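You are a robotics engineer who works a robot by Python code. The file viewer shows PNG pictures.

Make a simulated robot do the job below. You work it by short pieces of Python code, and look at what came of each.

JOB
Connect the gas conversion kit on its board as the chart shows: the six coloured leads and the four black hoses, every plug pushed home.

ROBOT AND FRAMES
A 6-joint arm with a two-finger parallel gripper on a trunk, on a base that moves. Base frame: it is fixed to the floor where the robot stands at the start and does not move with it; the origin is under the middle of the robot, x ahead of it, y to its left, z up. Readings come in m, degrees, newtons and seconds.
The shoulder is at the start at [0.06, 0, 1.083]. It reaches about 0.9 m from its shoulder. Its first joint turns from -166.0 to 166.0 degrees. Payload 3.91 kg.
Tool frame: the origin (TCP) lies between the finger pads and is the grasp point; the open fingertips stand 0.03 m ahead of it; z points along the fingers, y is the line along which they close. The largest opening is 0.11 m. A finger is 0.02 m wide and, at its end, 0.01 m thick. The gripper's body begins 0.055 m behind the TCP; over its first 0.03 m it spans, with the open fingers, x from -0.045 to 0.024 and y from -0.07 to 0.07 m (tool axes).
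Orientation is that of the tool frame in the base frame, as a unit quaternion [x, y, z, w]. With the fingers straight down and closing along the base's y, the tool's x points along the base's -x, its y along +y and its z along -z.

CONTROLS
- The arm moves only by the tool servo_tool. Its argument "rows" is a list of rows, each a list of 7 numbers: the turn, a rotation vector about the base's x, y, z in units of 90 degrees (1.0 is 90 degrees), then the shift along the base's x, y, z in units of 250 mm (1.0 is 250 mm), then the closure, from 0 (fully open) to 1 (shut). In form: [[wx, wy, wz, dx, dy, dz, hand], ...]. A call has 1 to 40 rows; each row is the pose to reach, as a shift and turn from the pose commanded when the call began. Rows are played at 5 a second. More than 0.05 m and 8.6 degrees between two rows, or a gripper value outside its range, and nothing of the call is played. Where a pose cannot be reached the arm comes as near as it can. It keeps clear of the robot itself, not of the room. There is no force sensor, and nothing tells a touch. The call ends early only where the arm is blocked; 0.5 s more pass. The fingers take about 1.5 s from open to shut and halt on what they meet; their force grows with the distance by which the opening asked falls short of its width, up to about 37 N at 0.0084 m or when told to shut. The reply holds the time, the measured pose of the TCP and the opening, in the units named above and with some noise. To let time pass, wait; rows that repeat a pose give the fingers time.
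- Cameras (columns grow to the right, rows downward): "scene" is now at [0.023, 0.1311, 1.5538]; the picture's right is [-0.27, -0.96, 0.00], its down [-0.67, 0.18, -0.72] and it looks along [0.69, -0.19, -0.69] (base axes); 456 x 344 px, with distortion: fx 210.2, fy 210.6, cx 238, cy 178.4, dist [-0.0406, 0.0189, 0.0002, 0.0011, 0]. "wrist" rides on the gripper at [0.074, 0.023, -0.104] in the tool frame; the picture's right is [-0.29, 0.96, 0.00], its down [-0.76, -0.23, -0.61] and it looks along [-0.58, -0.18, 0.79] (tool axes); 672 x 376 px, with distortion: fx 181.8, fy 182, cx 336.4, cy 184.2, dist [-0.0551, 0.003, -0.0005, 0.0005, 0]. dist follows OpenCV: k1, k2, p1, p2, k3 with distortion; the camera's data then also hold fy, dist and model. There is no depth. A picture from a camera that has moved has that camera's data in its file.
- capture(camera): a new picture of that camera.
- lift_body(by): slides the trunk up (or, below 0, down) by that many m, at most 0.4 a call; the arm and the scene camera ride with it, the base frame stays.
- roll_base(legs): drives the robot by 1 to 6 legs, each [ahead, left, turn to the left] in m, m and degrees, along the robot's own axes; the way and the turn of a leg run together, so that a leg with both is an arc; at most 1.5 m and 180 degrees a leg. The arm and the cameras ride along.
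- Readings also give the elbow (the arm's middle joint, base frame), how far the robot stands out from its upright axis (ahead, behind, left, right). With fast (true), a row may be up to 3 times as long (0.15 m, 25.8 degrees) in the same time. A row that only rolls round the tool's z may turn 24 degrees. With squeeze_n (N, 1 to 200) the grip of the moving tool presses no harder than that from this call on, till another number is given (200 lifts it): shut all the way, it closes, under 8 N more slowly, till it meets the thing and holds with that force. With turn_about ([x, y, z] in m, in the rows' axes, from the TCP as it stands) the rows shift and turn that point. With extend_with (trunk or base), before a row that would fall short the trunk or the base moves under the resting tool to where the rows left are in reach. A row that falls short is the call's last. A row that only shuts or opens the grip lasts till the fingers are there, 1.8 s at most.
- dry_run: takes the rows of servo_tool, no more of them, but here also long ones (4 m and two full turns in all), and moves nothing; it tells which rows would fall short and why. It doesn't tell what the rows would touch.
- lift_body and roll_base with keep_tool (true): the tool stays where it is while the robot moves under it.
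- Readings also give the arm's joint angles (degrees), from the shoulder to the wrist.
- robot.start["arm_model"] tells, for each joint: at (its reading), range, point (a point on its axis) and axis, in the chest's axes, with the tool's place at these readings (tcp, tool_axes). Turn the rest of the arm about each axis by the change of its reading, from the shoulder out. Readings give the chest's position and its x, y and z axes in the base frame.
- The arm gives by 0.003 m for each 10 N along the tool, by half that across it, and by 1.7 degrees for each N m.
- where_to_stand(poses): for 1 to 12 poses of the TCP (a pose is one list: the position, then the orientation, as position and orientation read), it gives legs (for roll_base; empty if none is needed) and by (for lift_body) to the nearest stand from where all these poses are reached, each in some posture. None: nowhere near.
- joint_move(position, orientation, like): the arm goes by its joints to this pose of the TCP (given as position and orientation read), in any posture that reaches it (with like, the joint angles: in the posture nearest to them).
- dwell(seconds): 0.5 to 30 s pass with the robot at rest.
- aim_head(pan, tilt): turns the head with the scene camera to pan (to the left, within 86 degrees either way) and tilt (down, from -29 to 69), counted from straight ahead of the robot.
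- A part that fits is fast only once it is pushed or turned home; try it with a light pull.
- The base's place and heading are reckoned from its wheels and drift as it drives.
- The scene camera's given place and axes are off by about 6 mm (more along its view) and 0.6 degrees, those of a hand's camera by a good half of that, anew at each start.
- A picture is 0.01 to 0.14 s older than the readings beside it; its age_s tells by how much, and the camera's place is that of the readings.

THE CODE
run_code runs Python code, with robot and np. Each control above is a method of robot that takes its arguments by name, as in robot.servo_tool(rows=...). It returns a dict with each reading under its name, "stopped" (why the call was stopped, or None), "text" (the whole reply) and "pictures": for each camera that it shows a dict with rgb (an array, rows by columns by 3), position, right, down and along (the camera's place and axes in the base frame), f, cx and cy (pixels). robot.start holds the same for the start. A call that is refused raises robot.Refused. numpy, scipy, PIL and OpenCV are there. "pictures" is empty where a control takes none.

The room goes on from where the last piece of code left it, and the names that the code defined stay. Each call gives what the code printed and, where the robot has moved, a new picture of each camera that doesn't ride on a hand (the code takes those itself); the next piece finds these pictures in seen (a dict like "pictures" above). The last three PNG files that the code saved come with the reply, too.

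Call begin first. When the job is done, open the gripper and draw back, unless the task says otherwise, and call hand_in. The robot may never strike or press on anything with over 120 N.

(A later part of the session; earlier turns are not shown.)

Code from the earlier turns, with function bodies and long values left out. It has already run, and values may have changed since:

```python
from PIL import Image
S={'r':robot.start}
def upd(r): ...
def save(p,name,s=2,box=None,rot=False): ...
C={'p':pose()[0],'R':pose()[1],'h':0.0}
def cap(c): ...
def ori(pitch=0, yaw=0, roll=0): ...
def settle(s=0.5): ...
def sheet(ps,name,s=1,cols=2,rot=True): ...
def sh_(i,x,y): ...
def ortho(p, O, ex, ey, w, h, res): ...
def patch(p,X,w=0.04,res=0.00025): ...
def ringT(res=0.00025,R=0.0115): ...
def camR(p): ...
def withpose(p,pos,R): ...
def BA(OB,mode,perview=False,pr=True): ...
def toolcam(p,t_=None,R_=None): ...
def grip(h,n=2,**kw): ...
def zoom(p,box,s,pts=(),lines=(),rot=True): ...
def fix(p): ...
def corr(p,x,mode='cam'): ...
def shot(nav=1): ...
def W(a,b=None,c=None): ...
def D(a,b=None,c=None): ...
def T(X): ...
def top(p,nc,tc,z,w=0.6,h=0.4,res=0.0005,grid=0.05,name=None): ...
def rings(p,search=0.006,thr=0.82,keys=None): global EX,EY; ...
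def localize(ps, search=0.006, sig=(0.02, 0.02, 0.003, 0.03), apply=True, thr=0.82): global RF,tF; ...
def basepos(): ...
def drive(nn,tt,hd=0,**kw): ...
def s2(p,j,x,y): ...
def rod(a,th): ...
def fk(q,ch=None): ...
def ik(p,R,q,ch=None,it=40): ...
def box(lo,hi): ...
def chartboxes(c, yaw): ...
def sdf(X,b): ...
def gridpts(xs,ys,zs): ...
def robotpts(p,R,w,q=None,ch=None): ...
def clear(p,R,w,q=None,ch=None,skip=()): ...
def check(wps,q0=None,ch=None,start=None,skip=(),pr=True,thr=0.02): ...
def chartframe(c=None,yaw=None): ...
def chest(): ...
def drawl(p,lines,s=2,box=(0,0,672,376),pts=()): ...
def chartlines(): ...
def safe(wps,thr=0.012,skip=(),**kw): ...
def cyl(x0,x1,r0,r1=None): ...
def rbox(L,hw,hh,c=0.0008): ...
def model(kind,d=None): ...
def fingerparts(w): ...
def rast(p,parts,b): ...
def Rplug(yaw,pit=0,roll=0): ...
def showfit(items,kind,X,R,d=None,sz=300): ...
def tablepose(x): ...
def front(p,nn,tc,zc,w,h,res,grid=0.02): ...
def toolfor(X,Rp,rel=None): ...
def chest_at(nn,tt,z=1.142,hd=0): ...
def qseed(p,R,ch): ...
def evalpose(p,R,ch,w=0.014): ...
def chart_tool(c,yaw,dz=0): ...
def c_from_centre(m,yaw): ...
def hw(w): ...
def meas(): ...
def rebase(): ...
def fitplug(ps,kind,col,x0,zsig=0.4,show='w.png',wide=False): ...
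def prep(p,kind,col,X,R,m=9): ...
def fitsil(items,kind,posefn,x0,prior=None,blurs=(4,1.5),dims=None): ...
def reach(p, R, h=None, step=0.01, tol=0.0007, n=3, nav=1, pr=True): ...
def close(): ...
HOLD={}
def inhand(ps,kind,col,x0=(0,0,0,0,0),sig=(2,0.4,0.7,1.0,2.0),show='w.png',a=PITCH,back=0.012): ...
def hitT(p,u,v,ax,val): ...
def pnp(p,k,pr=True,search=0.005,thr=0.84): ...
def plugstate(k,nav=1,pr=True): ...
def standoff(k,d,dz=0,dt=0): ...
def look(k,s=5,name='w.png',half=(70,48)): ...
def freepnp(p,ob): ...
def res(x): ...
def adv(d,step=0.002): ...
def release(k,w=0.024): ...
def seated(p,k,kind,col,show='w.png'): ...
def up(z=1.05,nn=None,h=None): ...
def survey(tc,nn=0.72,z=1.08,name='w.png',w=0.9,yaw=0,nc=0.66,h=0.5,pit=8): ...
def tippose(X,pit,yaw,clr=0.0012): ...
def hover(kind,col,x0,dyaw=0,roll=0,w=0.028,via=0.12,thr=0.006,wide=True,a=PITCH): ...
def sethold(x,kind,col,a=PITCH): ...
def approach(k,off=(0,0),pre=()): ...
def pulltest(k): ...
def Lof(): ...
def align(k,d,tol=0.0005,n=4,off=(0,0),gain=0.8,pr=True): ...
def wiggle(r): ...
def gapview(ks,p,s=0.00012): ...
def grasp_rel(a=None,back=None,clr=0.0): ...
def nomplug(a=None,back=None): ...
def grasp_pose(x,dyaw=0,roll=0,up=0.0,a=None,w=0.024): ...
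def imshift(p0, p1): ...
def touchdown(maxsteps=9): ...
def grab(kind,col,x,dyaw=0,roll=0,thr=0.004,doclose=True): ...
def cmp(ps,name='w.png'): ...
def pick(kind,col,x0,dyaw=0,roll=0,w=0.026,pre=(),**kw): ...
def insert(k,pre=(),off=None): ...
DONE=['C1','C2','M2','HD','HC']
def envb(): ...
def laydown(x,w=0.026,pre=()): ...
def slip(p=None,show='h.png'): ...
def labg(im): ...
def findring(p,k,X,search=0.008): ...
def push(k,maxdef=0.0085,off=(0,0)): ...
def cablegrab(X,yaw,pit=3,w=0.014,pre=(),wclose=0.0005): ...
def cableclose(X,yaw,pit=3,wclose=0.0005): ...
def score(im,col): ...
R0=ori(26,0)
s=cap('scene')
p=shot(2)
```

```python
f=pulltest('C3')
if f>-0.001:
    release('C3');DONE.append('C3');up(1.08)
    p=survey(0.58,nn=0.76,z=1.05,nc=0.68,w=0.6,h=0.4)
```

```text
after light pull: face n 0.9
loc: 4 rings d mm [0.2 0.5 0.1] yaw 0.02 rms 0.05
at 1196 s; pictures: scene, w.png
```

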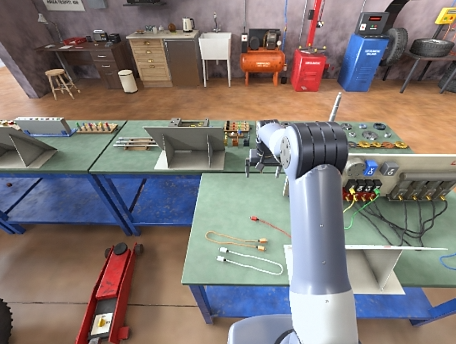

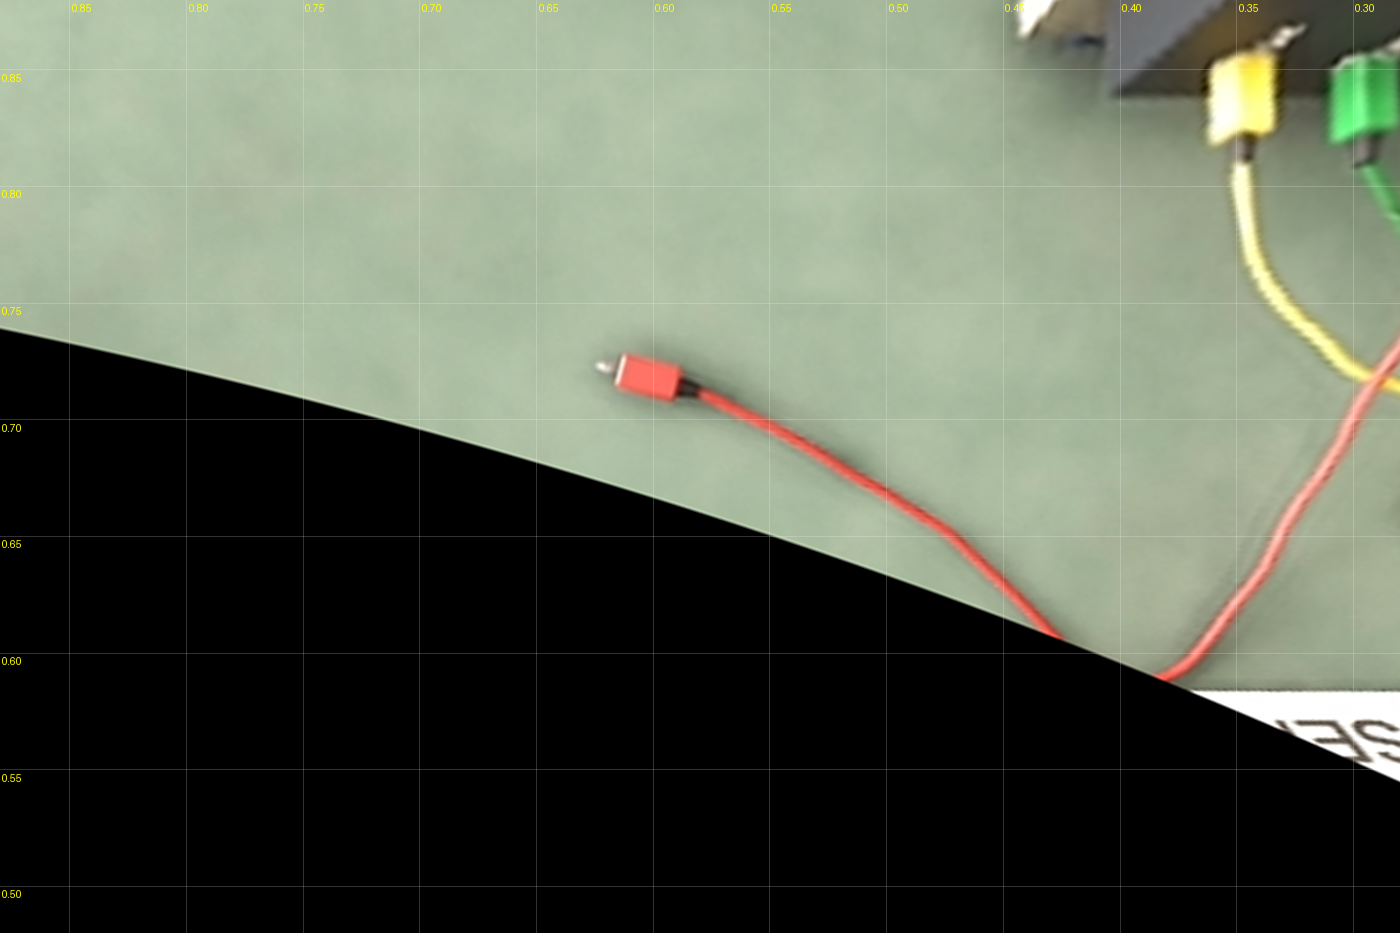

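```python
x=pick('lead','red',[721,614,787,76,0],pre=[(W(0.72,0.60,1.03),ori(26,40),hw(0.026))]);print(x)
```

```text
too few rings 0
plug [721.1 616.4 786.9  74.1  -0. ] cost 13.9
plug [721.1 616.4 786.9  74.    0. ] cost 13.9
 reach err [-0.6 -1.7  2. ] [ 0.3 -0.   0.4]
 reach err [ 0.8  0.3 -1.1] [-0.1  0.1 -0.1]
touch 1.1:(1.00,0.51) 0.1:(0.46,1.31) -0.2:(-0.17,0.52) -0.2:(0.03,0.03) -0.2:(0.00,0.02)
inhand [-0.5   1.5  -0.01  0.09 -0.01] cost 6.8
width 0.0131
inhand [-0.48 -0.14  0.01  0.21 -0.09] cost 5.3
lifted, width 0.0131
[721.1281 616.3831 786.9191  73.9741   0.0224]
at 1214 s; pictures: scene, h0.png, h.png, w.png
```

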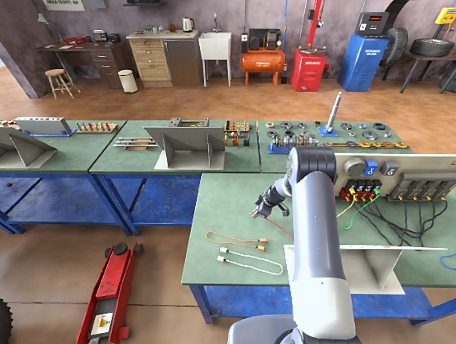

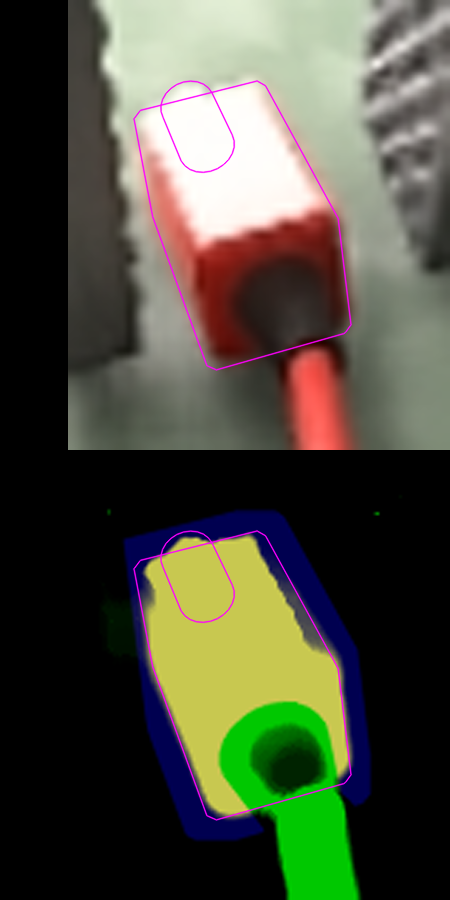

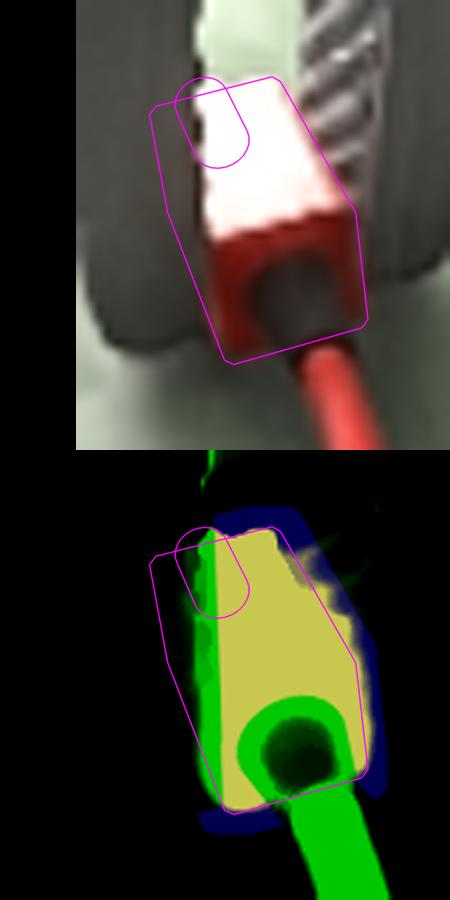

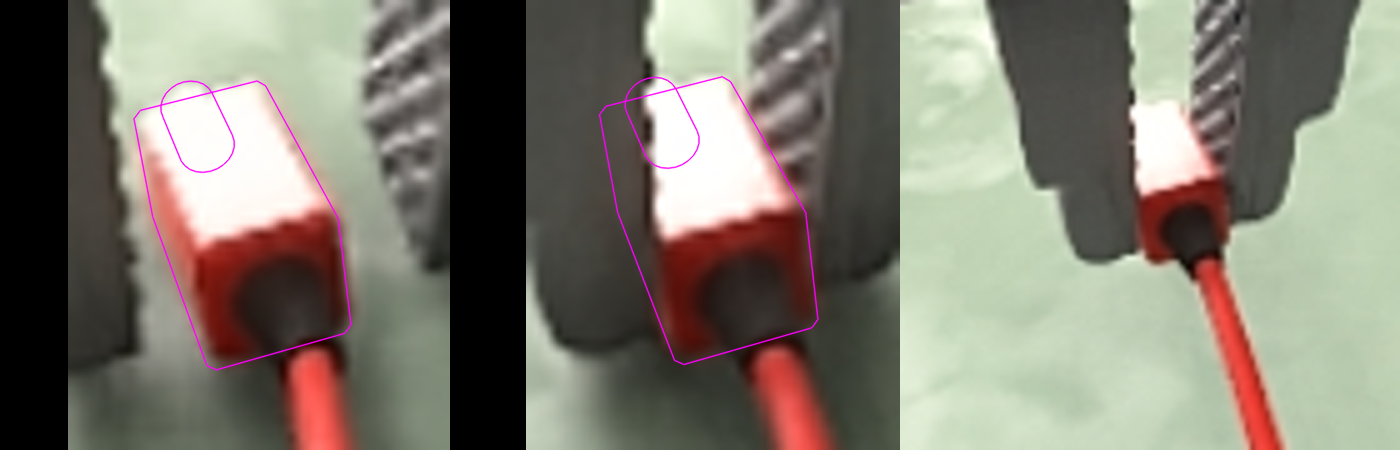

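```python
safe([(W(0.725,0.57,0.93),ori(26,65),1.0),(W(0.735,0.47,1.04),ori(26,20),1.0),(W(0.735,0.33,1.09),R0,1.0)],step=0.015,astep=5,quiet=True);settle()
p=shot(3);x0=HOLD['x'].copy();xx=inhand([p],'lead','red',x0=x0,sig=(1.5,0.1,0.1,0.2,0.5),show='h0.png');print(x0,xx);cmp([HOLD['pic'],p],'h.png')
check([(W(0.735,0.10,1.04),R0,1.0),(*standoff('RB',0.075,0.025),1.0),(*standoff('RB',0.0),1.0)])
save(p,'a.png',2,rot=True)
```

```text
inhand [-0.84 -0.15  0.02  0.22 -0.06] cost 4.7
[-0.4911 -0.1     0.      0.15    0.    ] [-0.8385 -0.1492  0.0171  0.2219 -0.056 ]
ikerr 0.0001 jump 10 lim 10 q [ 39.  89.  12.  18.  59. -44.] {'finger/parts': 4, 'finger/plugs': 17, 'body/parts': 5}
at 1221 s; pictures: scene, h0.png, h.png, a.png
```

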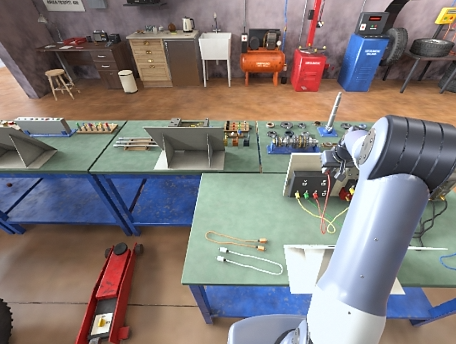

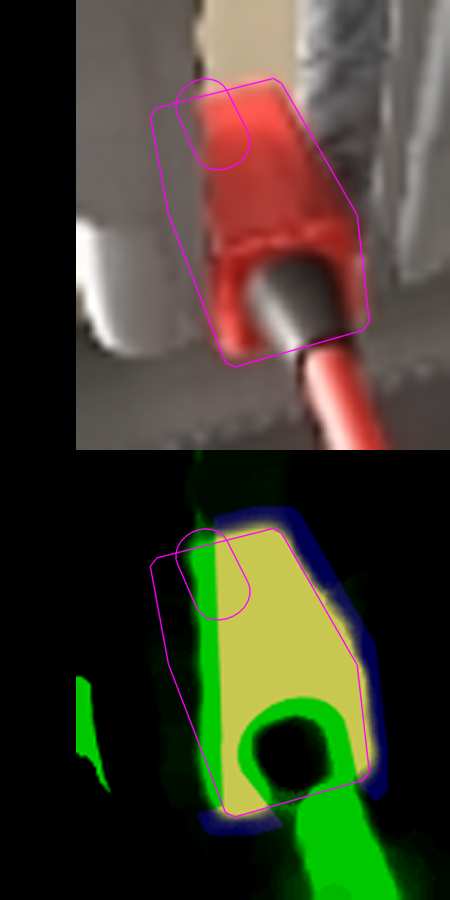

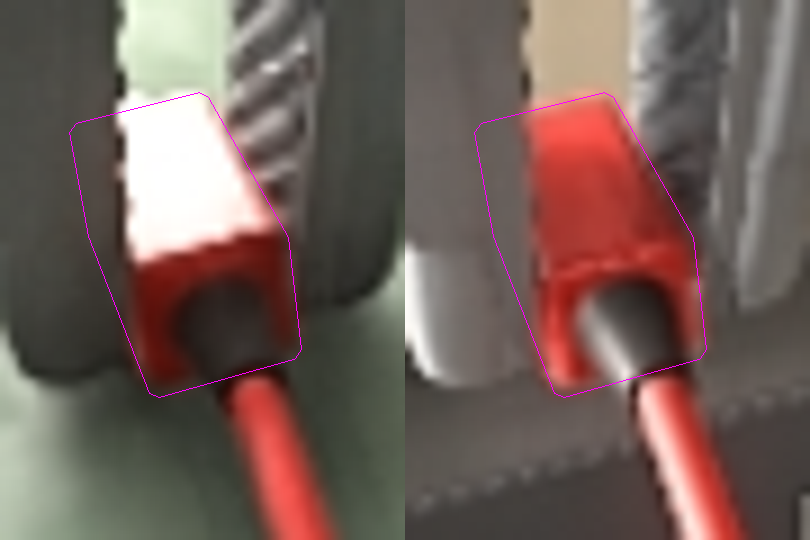

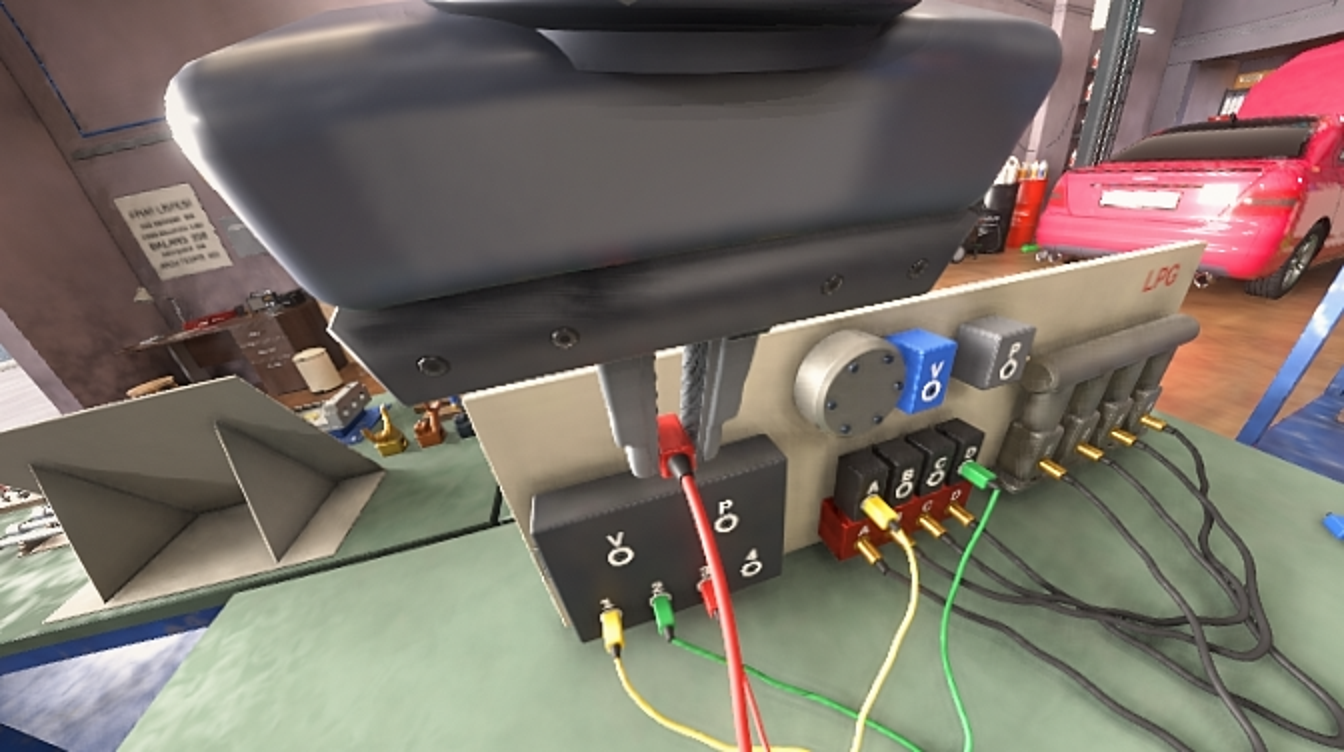

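```python
sethold((-0.7,-0.1,0,0.15,0),'lead','red');HOLD['pic']=p
safe([(W(0.735,0.33,1.13),R0,1.0)],step=0.02,quiet=True)
drive(0.103,0.29)
p=shot();localize([p],0.02);localize([p]);save(p,'a.png',2,rot=True)
check([(W(0.735,0.10,1.04),R0,1.0),(*standoff('RB',0.075,0.025),1.0),(*standoff('RB',0.0),1.0)])
```

```text
base (array([0.1025, 0.2882]), np.float64(0.8978616031905577)) None tcp [0.7356 0.1007 1.1303]
loc: 17 rings d mm [-0.1  1.5  0.7] yaw 0.01 rms 0.10
loc: 17 rings d mm [-0.  0.  0.] yaw -0.00 rms 0.10
ikerr 0.0000 jump 5 lim 51 q [ 20.  67.  59.  17.  30. -32.] {'finger/parts': 4, 'finger/plugs': 17, 'body/parts': 5}
at 1225 s; pictures: scene, a.png
```

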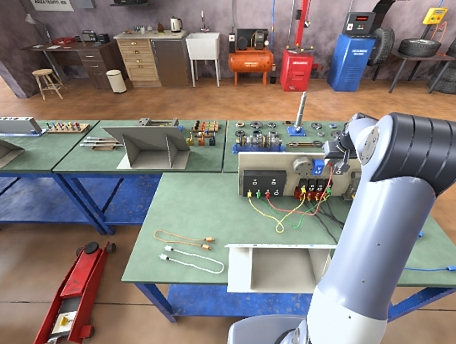

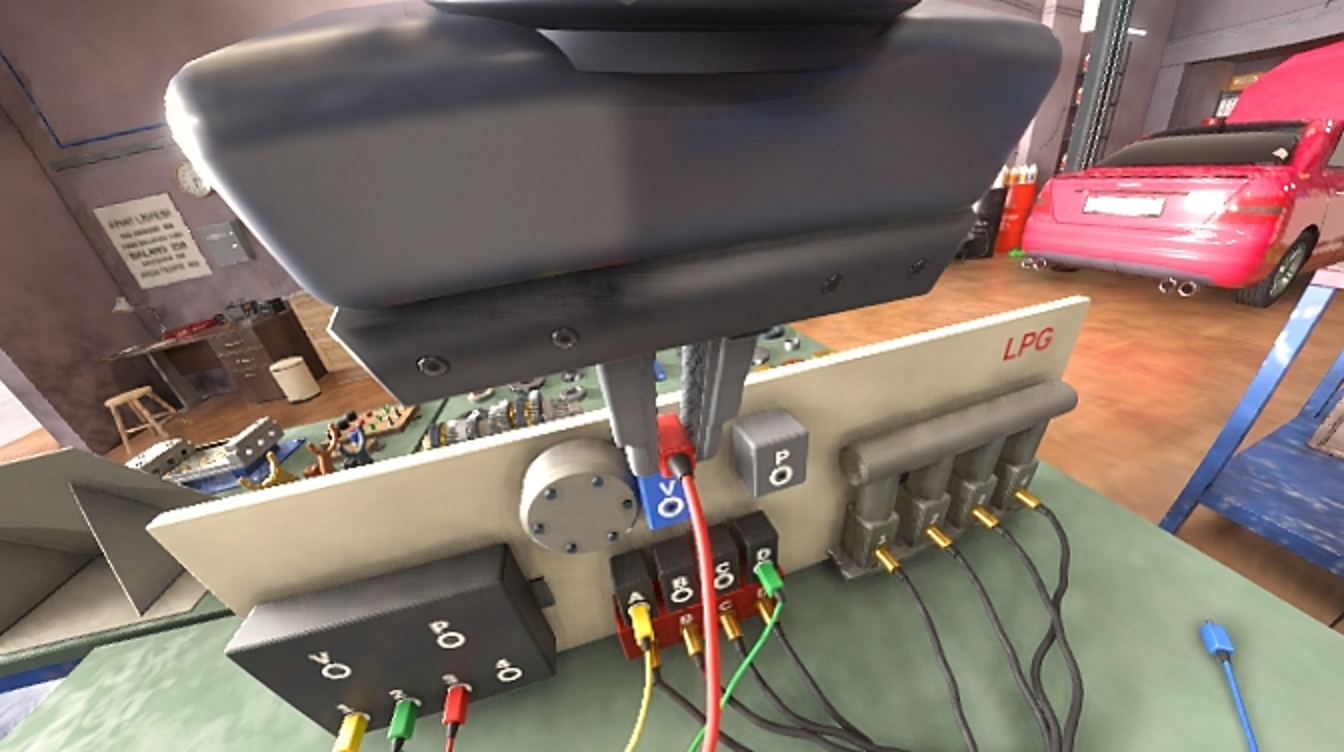

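```python
safe([(W(0.735,0.093,1.0),R0,1.0),(*standoff('RB',0.06,0.04),1.0)],step=0.015,quiet=True);settle()
p=shot(2);localize([p],0.012);save(p,'a.png',2,rot=True);cmp([HOLD['pic'],p],'h.png')
```

```text
loc: 13 rings d mm [-0.9  0.8 -0.3] yaw -0.14 rms 0.11
at 1229 s; pictures: scene, a.png, h.png
```

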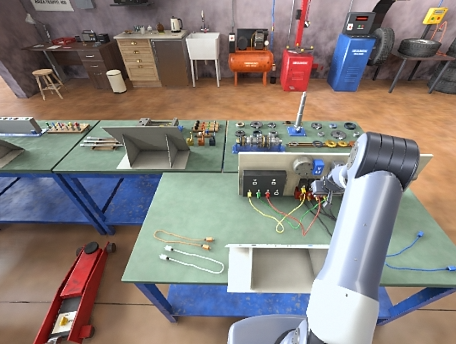

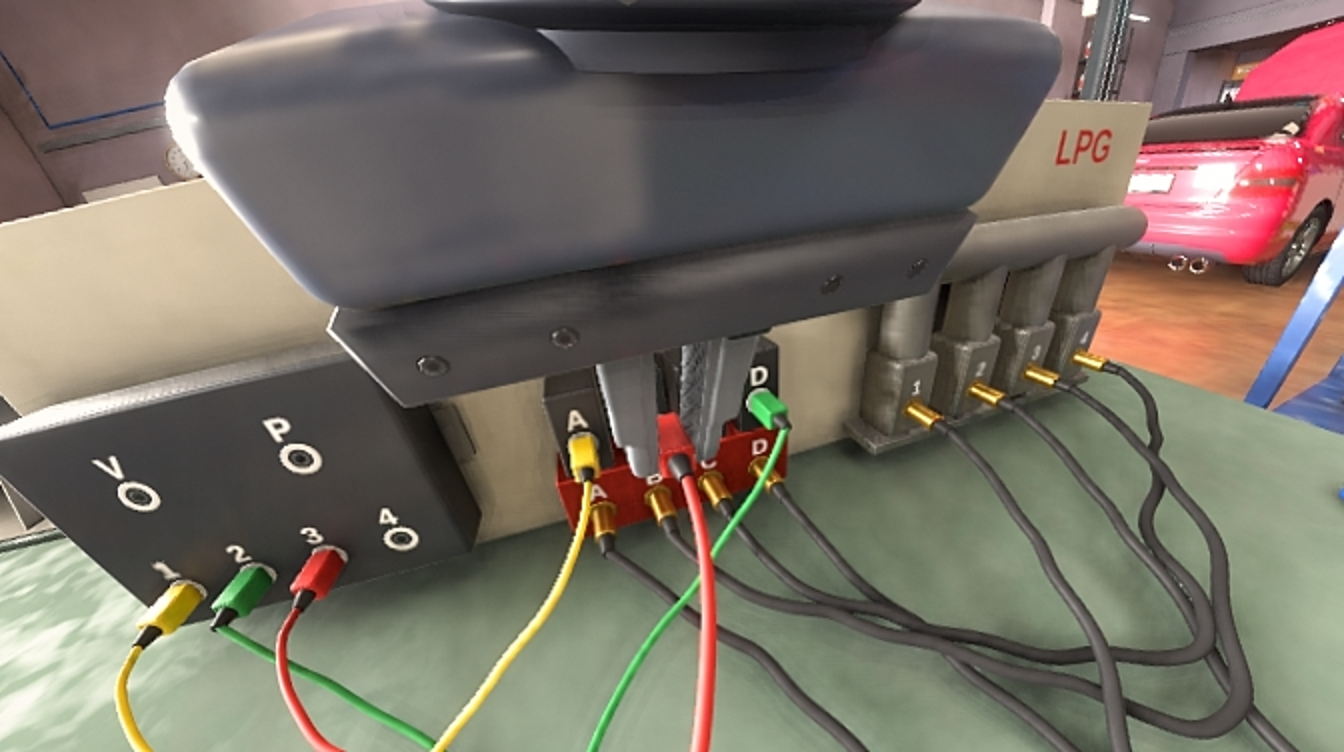

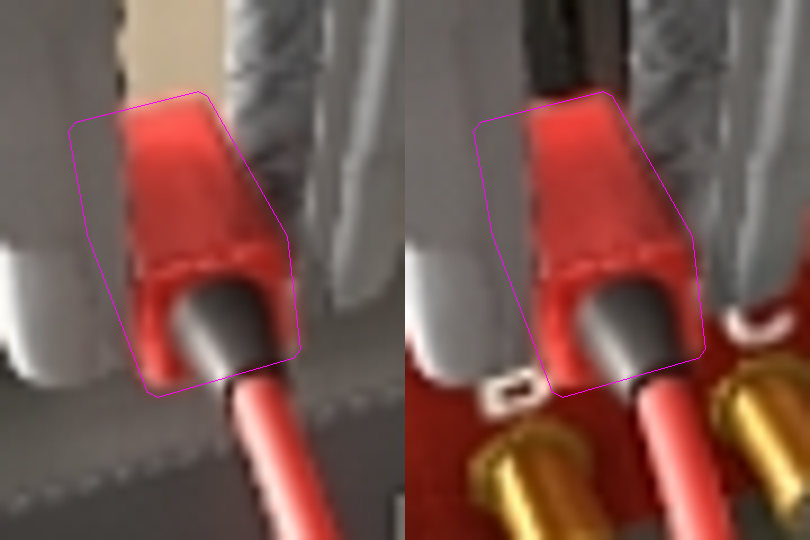

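```python
ok=insert('RB',off=(0,-0.0008))
```

```text
loc: 12 rings d mm [-0.1 -0.8  0.2] yaw 0.14 rms 0.11
face n -41.9 | tip t -0.23 z -0.86 | yaw 0.0 pitch 0.1  [C4 CP HAl HDl M1l M2l M3l C4l C3l C2l C1l CPl] shift [0.  0.2 0. ] sd [0.2 0.2 0.2] rms 0.2
face n -20.7 | tip t -0.22 z -0.40 | yaw 0.0 pitch 0.1  [C4 CP HAl HCl HDl RAl RDl M1l M2l M3l C4l C3l C2l CPl] shift [-0.7  0.1 -0.5] sd [0.1 0.2 0.1] rms 0.3
face n -20.7 | tip t -0.22 z -0.40 | yaw 0.0 pitch 0.1  [C4 CP HAl HCl HDl RAl RDl M1l M2l M3l C4l C3l C2l CPl] shift [-0.7  0.1 -0.5] sd [0.1 0.2 0.1] rms 0.3
face n -12.0 | tip t 0.42 z -0.49 | yaw 0.0 pitch 0.1  [C4 CP HCl HDl RAl RDl M1l M2l M3l C4l C3l C2l CPl] shift [-0.2 -0.6 -0.4] sd [0.1 0.2 0.1] rms 0.3
face n -11.9 | tip t -0.75 z -1.10 | yaw 0.0 pitch 0.1  [C4 CP HCl HDl RAl RDl M1l M2l M3l C4l C3l C2l CPl] shift [-0.8 -0.5 -0.4] sd [0.1 0.2 0.1] rms 0.2
face n -11.9 | tip t 0.20 z -1.10 | yaw 0.0 pitch 0.1  [C4 CP HCl HDl RAl RDl M1l M2l M3l C4l C3l C2l CPl] shift [-0.1 -1.5  0.2] sd [0.1 0.2 0.1] rms 0.3
push face(defl|t,z): -7.4(0.7|-0.1,-0.8) -6.7(2.0|-0.1,-0.8) -5.5(3.8|-0.1,-0.8) -4.3(5.6|-0.1,-0.8) -0.6(4.9|-0.1,-0.8) 0.5(5.6|-0.1,-0.8) 0.5(7.4|-0.1,-0.8)
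unloaded face n 0.5
ok True width 0.0131
at 1246 s; pictures: scene, w.png, h.png
```

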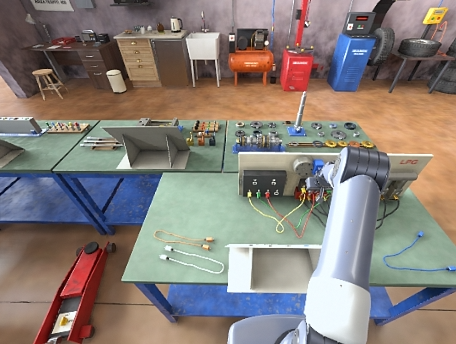

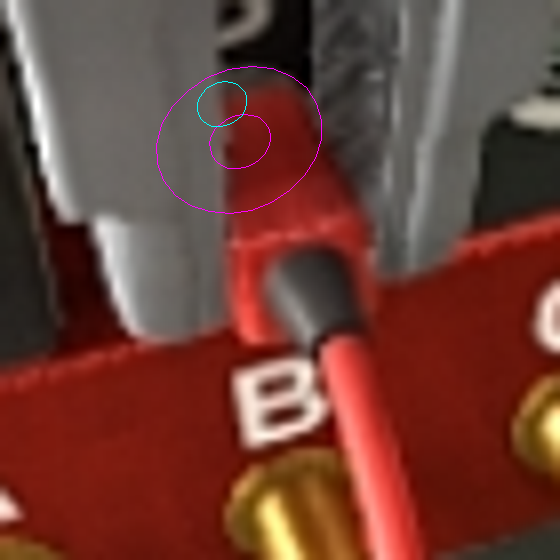

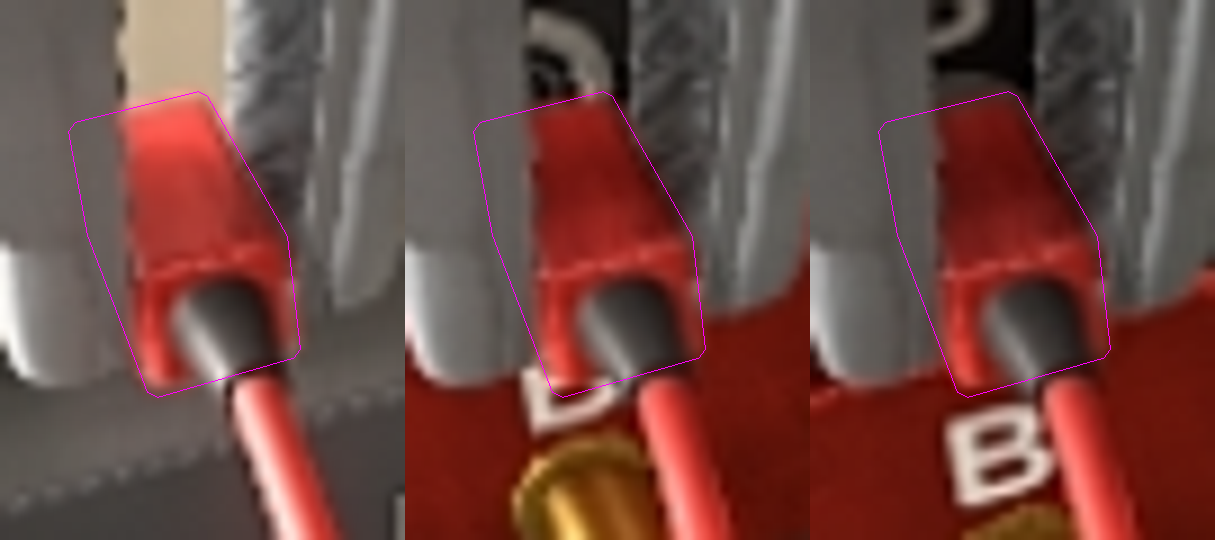

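```python
f=pulltest('RB')
if f>-0.001:
    release('RB',0.022);DONE.append('RB');p=shot(2);save(p,'a.png',2,rot=True);up(1.15,0.72)
    drive(0.103,-0.10);p=shot();localize([p],0.02);localize([p])
    p=survey(-0.30,nn=0.66,z=1.08,nc=0.6,w=0.6,h=0.45)
```

```text
after light pull: face n 0.5
base (array([ 0.1054, -0.0898]), np.float64(0.8939123500905861)) None tcp [ 0.7205 -0.2814  1.1501]
loc: 10 rings d mm [ 3.7  2.2 -0.8] yaw -0.23 rms 0.13
loc: 11 rings d mm [ 0.2  0.3 -0.2] yaw 0.02 rms 0.13
loc: 9 rings d mm [-0.7 -0.5  0.2] yaw -0.01 rms 0.10
at 1257 s; pictures: scene, a.png, w.png
```

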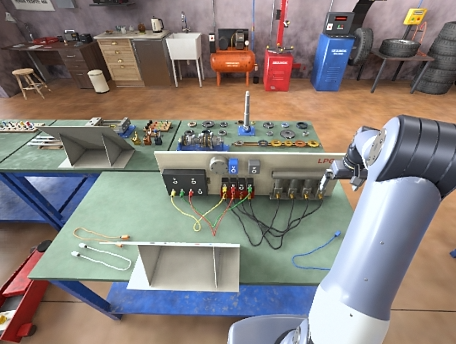

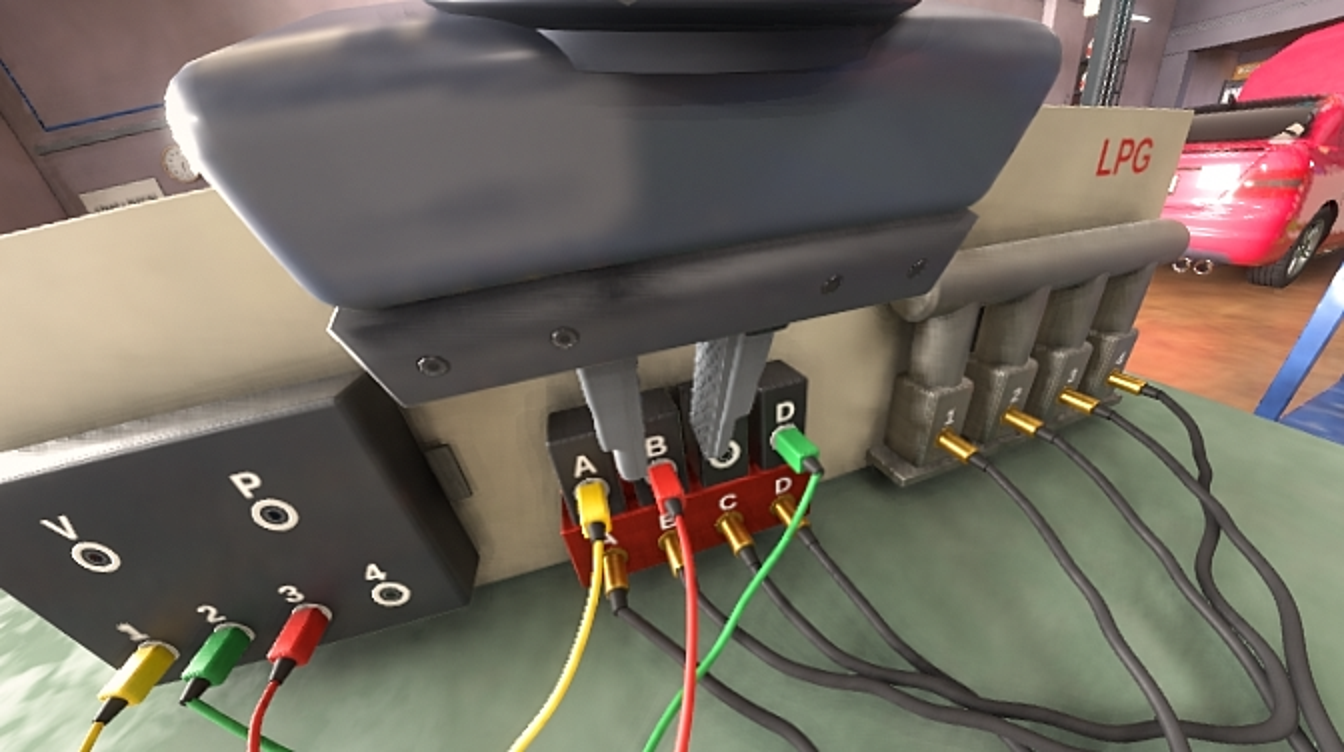

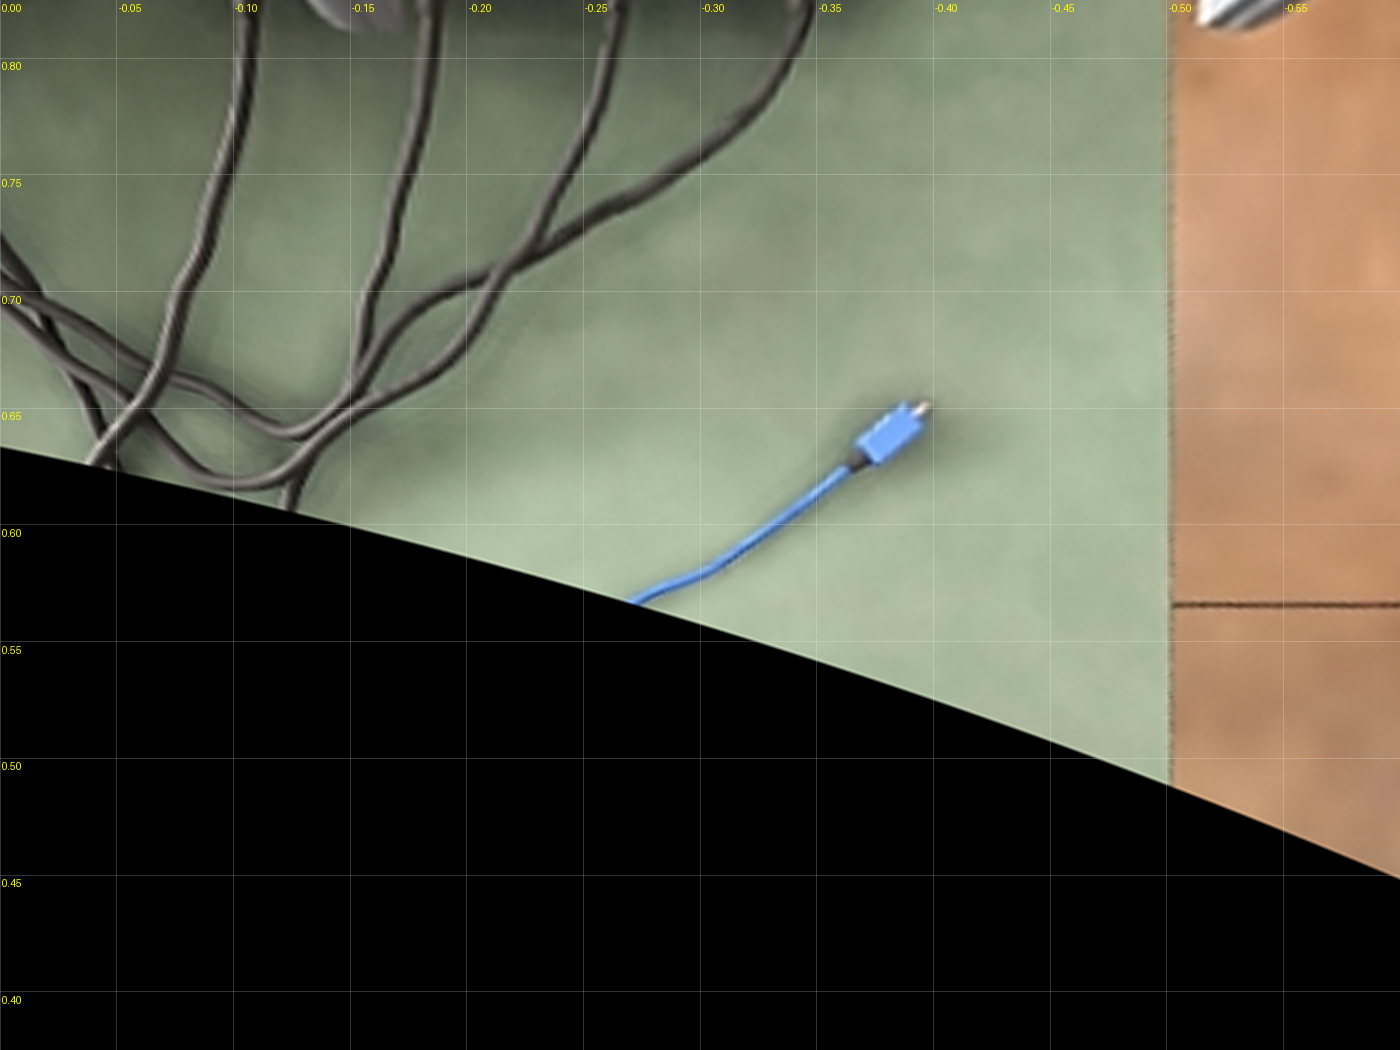

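```python
x=pick('lead','blue',[647,-391,787,-53,0],pre=[(W(0.63,-0.36,1.03),ori(26,-40),hw(0.026))]);print(x)
```

```text
loc: 2 rings d mm [2.  1.4 0.9] yaw 0.00 rms 0.07
plug [ 644.4 -391.2  787.   -50.6   -0. ] cost 2.7
plug [ 644.4 -391.1  787.   -50.5   -0. ] cost 2.7
 reach err [-0.3  0.4 -0.4] [ 0.  -0.2 -0.2]
 reach err [ 1.1  0.2 -0.2] [0.2 0.3 0.3]
touch 2.8:(0.09,0.09) 1.2:(-1.17,2.02) -0.2:(0.66,0.87) -0.6:(-0.45,1.72) -0.5:(0.03,0.13) -0.6:(-0.04,0.01)
inhand [ 0.24 -1.68  0.   -0.12 -0.03] cost 4.2
width 0.0127
inhand [ 0.33 -0.12  0.01  0.18 -0.06] cost 2.9
lifted, width 0.0127
[ 644.4064 -391.1172  787.0284  -50.5003   -0.0444]
at 1275 s; pictures: scene, h0.png, h.png, w.png
```

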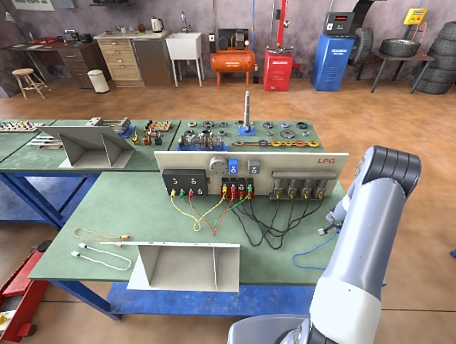

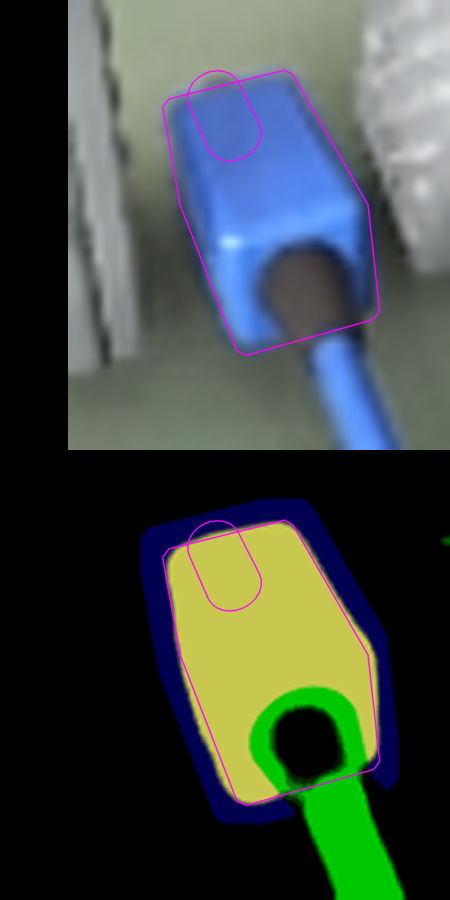

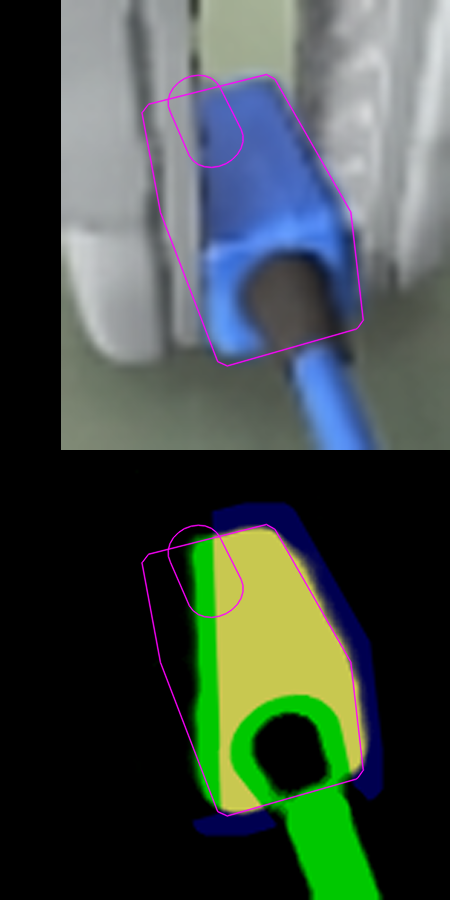

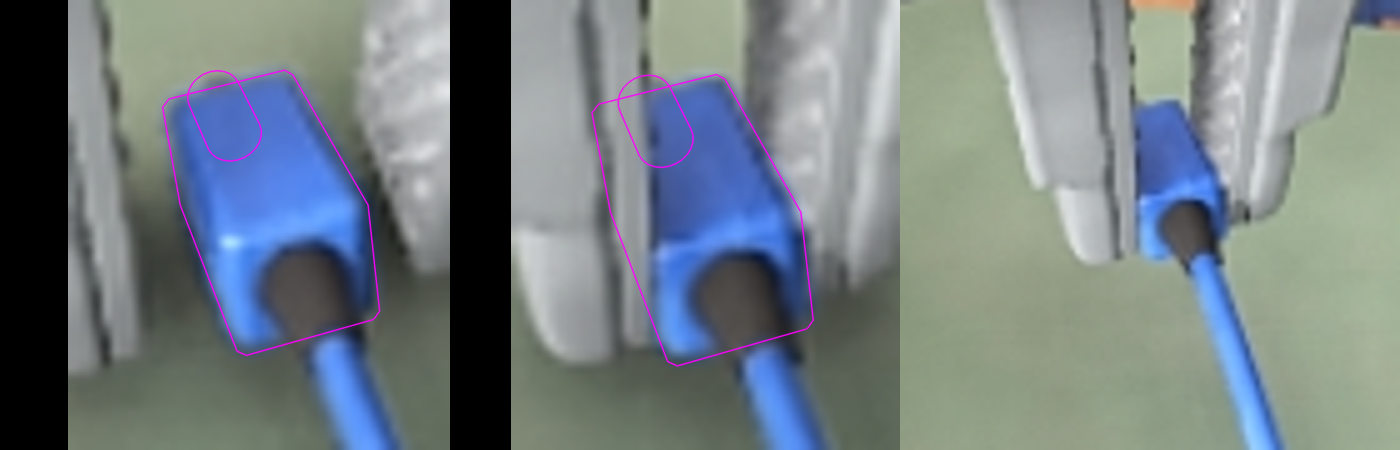

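```python
safe([(W(0.63,-0.34,0.98),ori(26,-45),1.0),(W(0.63,-0.32,1.2),ori(26,-25),1.0),(W(0.68,-0.31,1.33),ori(26,-5),1.0),(W(0.74,-0.28,1.45),R0,1.0)],step=0.015,astep=4,quiet=True);settle()
s=cap('scene');Image.fromarray(s['rgb']).crop((150,20,456,320)).resize((1224,1200)).save('a.png');p=shot(2);cmp([HOLD['pic'],p],'h.png');print(S['r']['width'])
```

```text
NOT SAFE ikerr 0.1237 jump 15 lim 0 [ 22.  54.   2.  10. 115. -14.] {}
Traceback (most recent call last):
  File "code134", line 1, in <module>
    safe([(W(0.63,-0.34,0.98),ori(26,-45),1.0),(W(0.63,-0.32,1.2),ori(26,-25),1.0),(W(0.68,-0.31,1.33),ori(26,-5),1.0),(W(0.74,-0.28,1.45),R0,1.0)],step=0.015,astep=4,quiet=True);settle()
    ~~~~^^^^^^^^^^^^^^^^^^^^^^^^^^^^^^^^^^^^^^^^^^^^^^^^^^^^^^^^^^^^^^^^^^^^^^^^^^^^^^^^^^^^^^^^^^^^^^^^^^^^^^^^^^^^^^^^^^^^^^^^^^^^^^^^^^^^^^^^^^^^^^^^^^^^^^^^^^^^^^^^^^^^^^^^^^
  File "code35", line 6, in safe
    print('NOT SAFE ikerr %.4f jump %.0f lim %.0f'%(c['bad'],c['jump'],c['lim']),c['q'][JI].round(0),c['low']);raise RuntimeError('unsafe')
                                                                                                               ^^^^^^^^^^^^^^^^^^^^^^^^^^^^
RuntimeError: unsafe
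at 1275 s; pictures: none, as the robot has not moved
```

```python
print(S['r']['text'])
for tgt,RR in [((0.72,-0.12,1.40),R0),((0.74,-0.10,1.40),ori(26,0)),((0.73,-0.10,1.42),ori(35,0)),((0.73,-0.12,1.44),ori(45,0))]:
    check([(W(0.63,-0.34,0.98),ori(26,-45),1.0),(W(0.63,-0.32,1.2),ori(26,-25),1.0),(W(0.65,-0.27,1.33),ori(26,-5),1.0),(W(*tgt),RR,1.0)])
```

```text
clock: 1274.7
position: [0.4837, -0.5327, 0.8403]
orientation: [0.536, 0.814, -0.126, 0.187]
width: 0.0127
joint angles: [27.8, 63.6, 0.0, 86.0, -58.5, 12.0, 79.2]
elbow: [0.3447, -0.3511, 1.3309]
trunk travel left (down, up): [-0.582, 0.008]
robot x, y, heading: [0.0587, -0.119, -15.6]
stands out: [0.563, 0.296, 0.296, 0.317]
chest position: [0.0591, -0.12, 1.1434]
chest axes: [[0.9637, -0.2671, -0.0009], [0.2671, 0.9637, 0.0002], [0.0008, -0.0004, 1.0]]
head pan, tilt: [0.1, 44.0]
ikerr 0.0000 jump 6 lim 27 q [ 4. 29. 37.  1. 88. -3.] {}
ikerr 0.0000 jump 6 lim 25 q [ 2. 33. 31.  0. 90. -0.] {}
ikerr 0.0000 jump 6 lim 37 q [ 2. 25. 42.  0. 78. -0.] {}
ikerr 0.0000 jump 6 lim 42 q [ 4. 20. 49.  2. 66. -3.] {}
at 1275 s; pictures: none, as the robot has not moved
```

```python
safe([(W(0.63,-0.34,0.98),ori(26,-45),1.0),(W(0.63,-0.32,1.2),ori(26,-25),1.0),(W(0.645,-0.29,1.40),ori(32,-5),1.0)],step=0.015,astep=4,quiet=True);settle()
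s=cap('scene');Image.fromarray(s['rgb']).crop((150,20,456,320)).resize((918,900)).save('a.png')
safe([(W(0.73,-0.08,1.425),ori(35,0),1.0)],step=0.015,astep=4,quiet=True);settle()
s=cap('scene');Image.fromarray(s['rgb']).crop((150,20,456,320)).resize((918,900)).save('b.png');p=shot(2);cmp([HOLD['pic'],p],'h.png');print(S['r']['width'])
```

```text
0.0127
at 1295 s; pictures: scene, a.png, b.png, h.png
```

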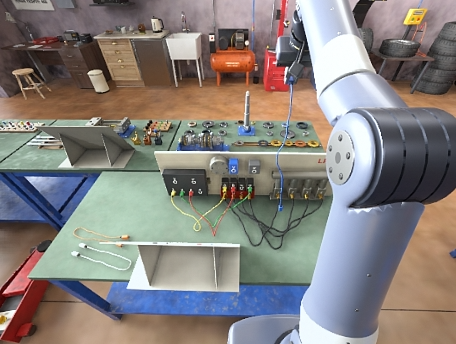

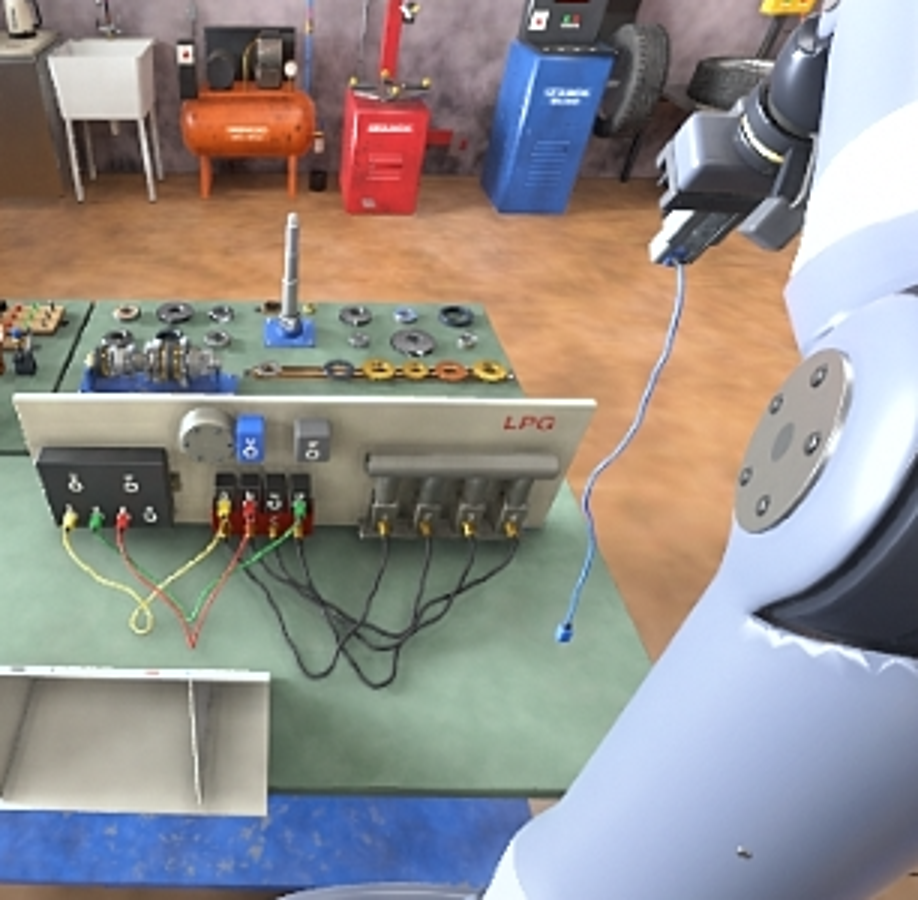

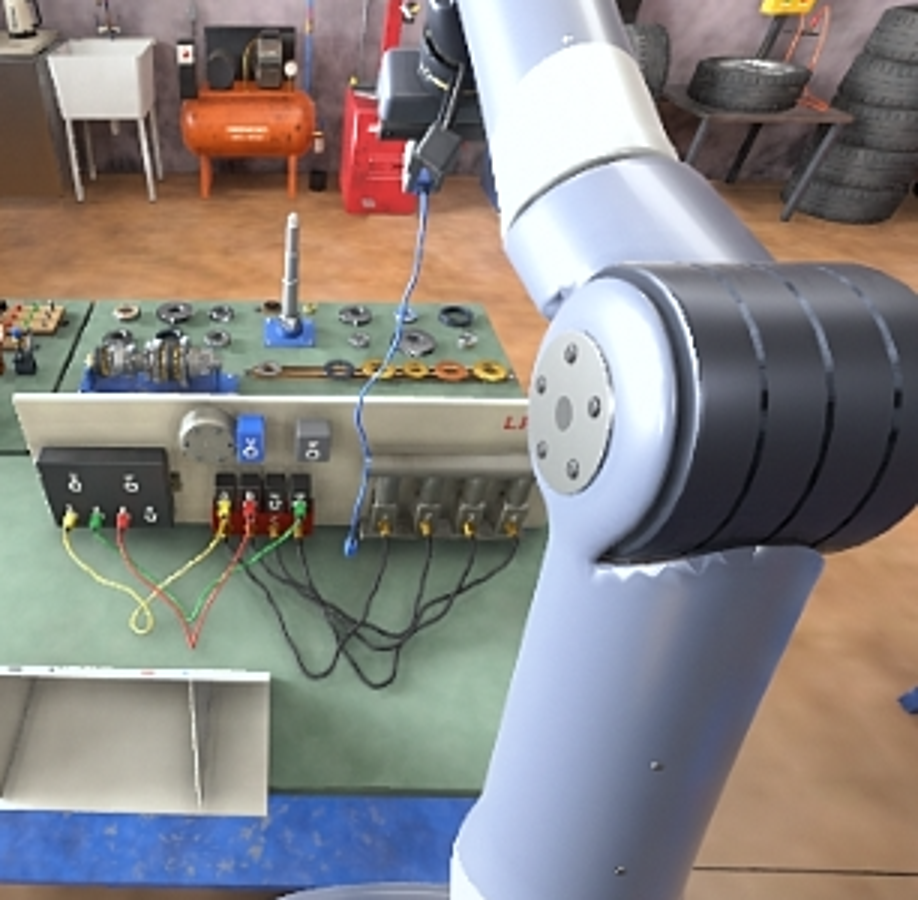

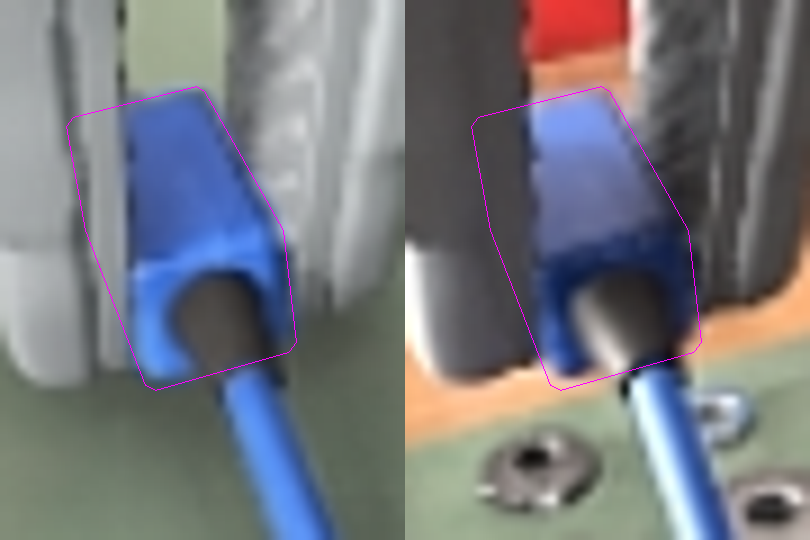

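```python
drive(0.103,0.2);robot.dwell(seconds=1.0);drive(0.103,0.47);upd(robot.dwell(seconds=2.0))
p=shot();localize([p],0.02);localize([p]);print(basepos(),T(C['p']))
s=cap('scene');Image.fromarray(s['rgb']).crop((150,20,456,320)).resize((918,900)).save('b.png')
```

```text
base (array([0.1039, 0.1982]), np.float64(-0.5839356917063547)) None tcp [0.7361 0.1945 1.4248]
base (array([0.1051, 0.4619]), np.float64(-0.783935691706354)) None tcp [0.7331 0.4607 1.4253]
too few rings 1
too few rings 0
(array([0.1051, 0.4619]), np.float64(-0.783935691706354)) [0.7331 0.4607 1.4253]
at 1313 s; pictures: scene, b.png
```

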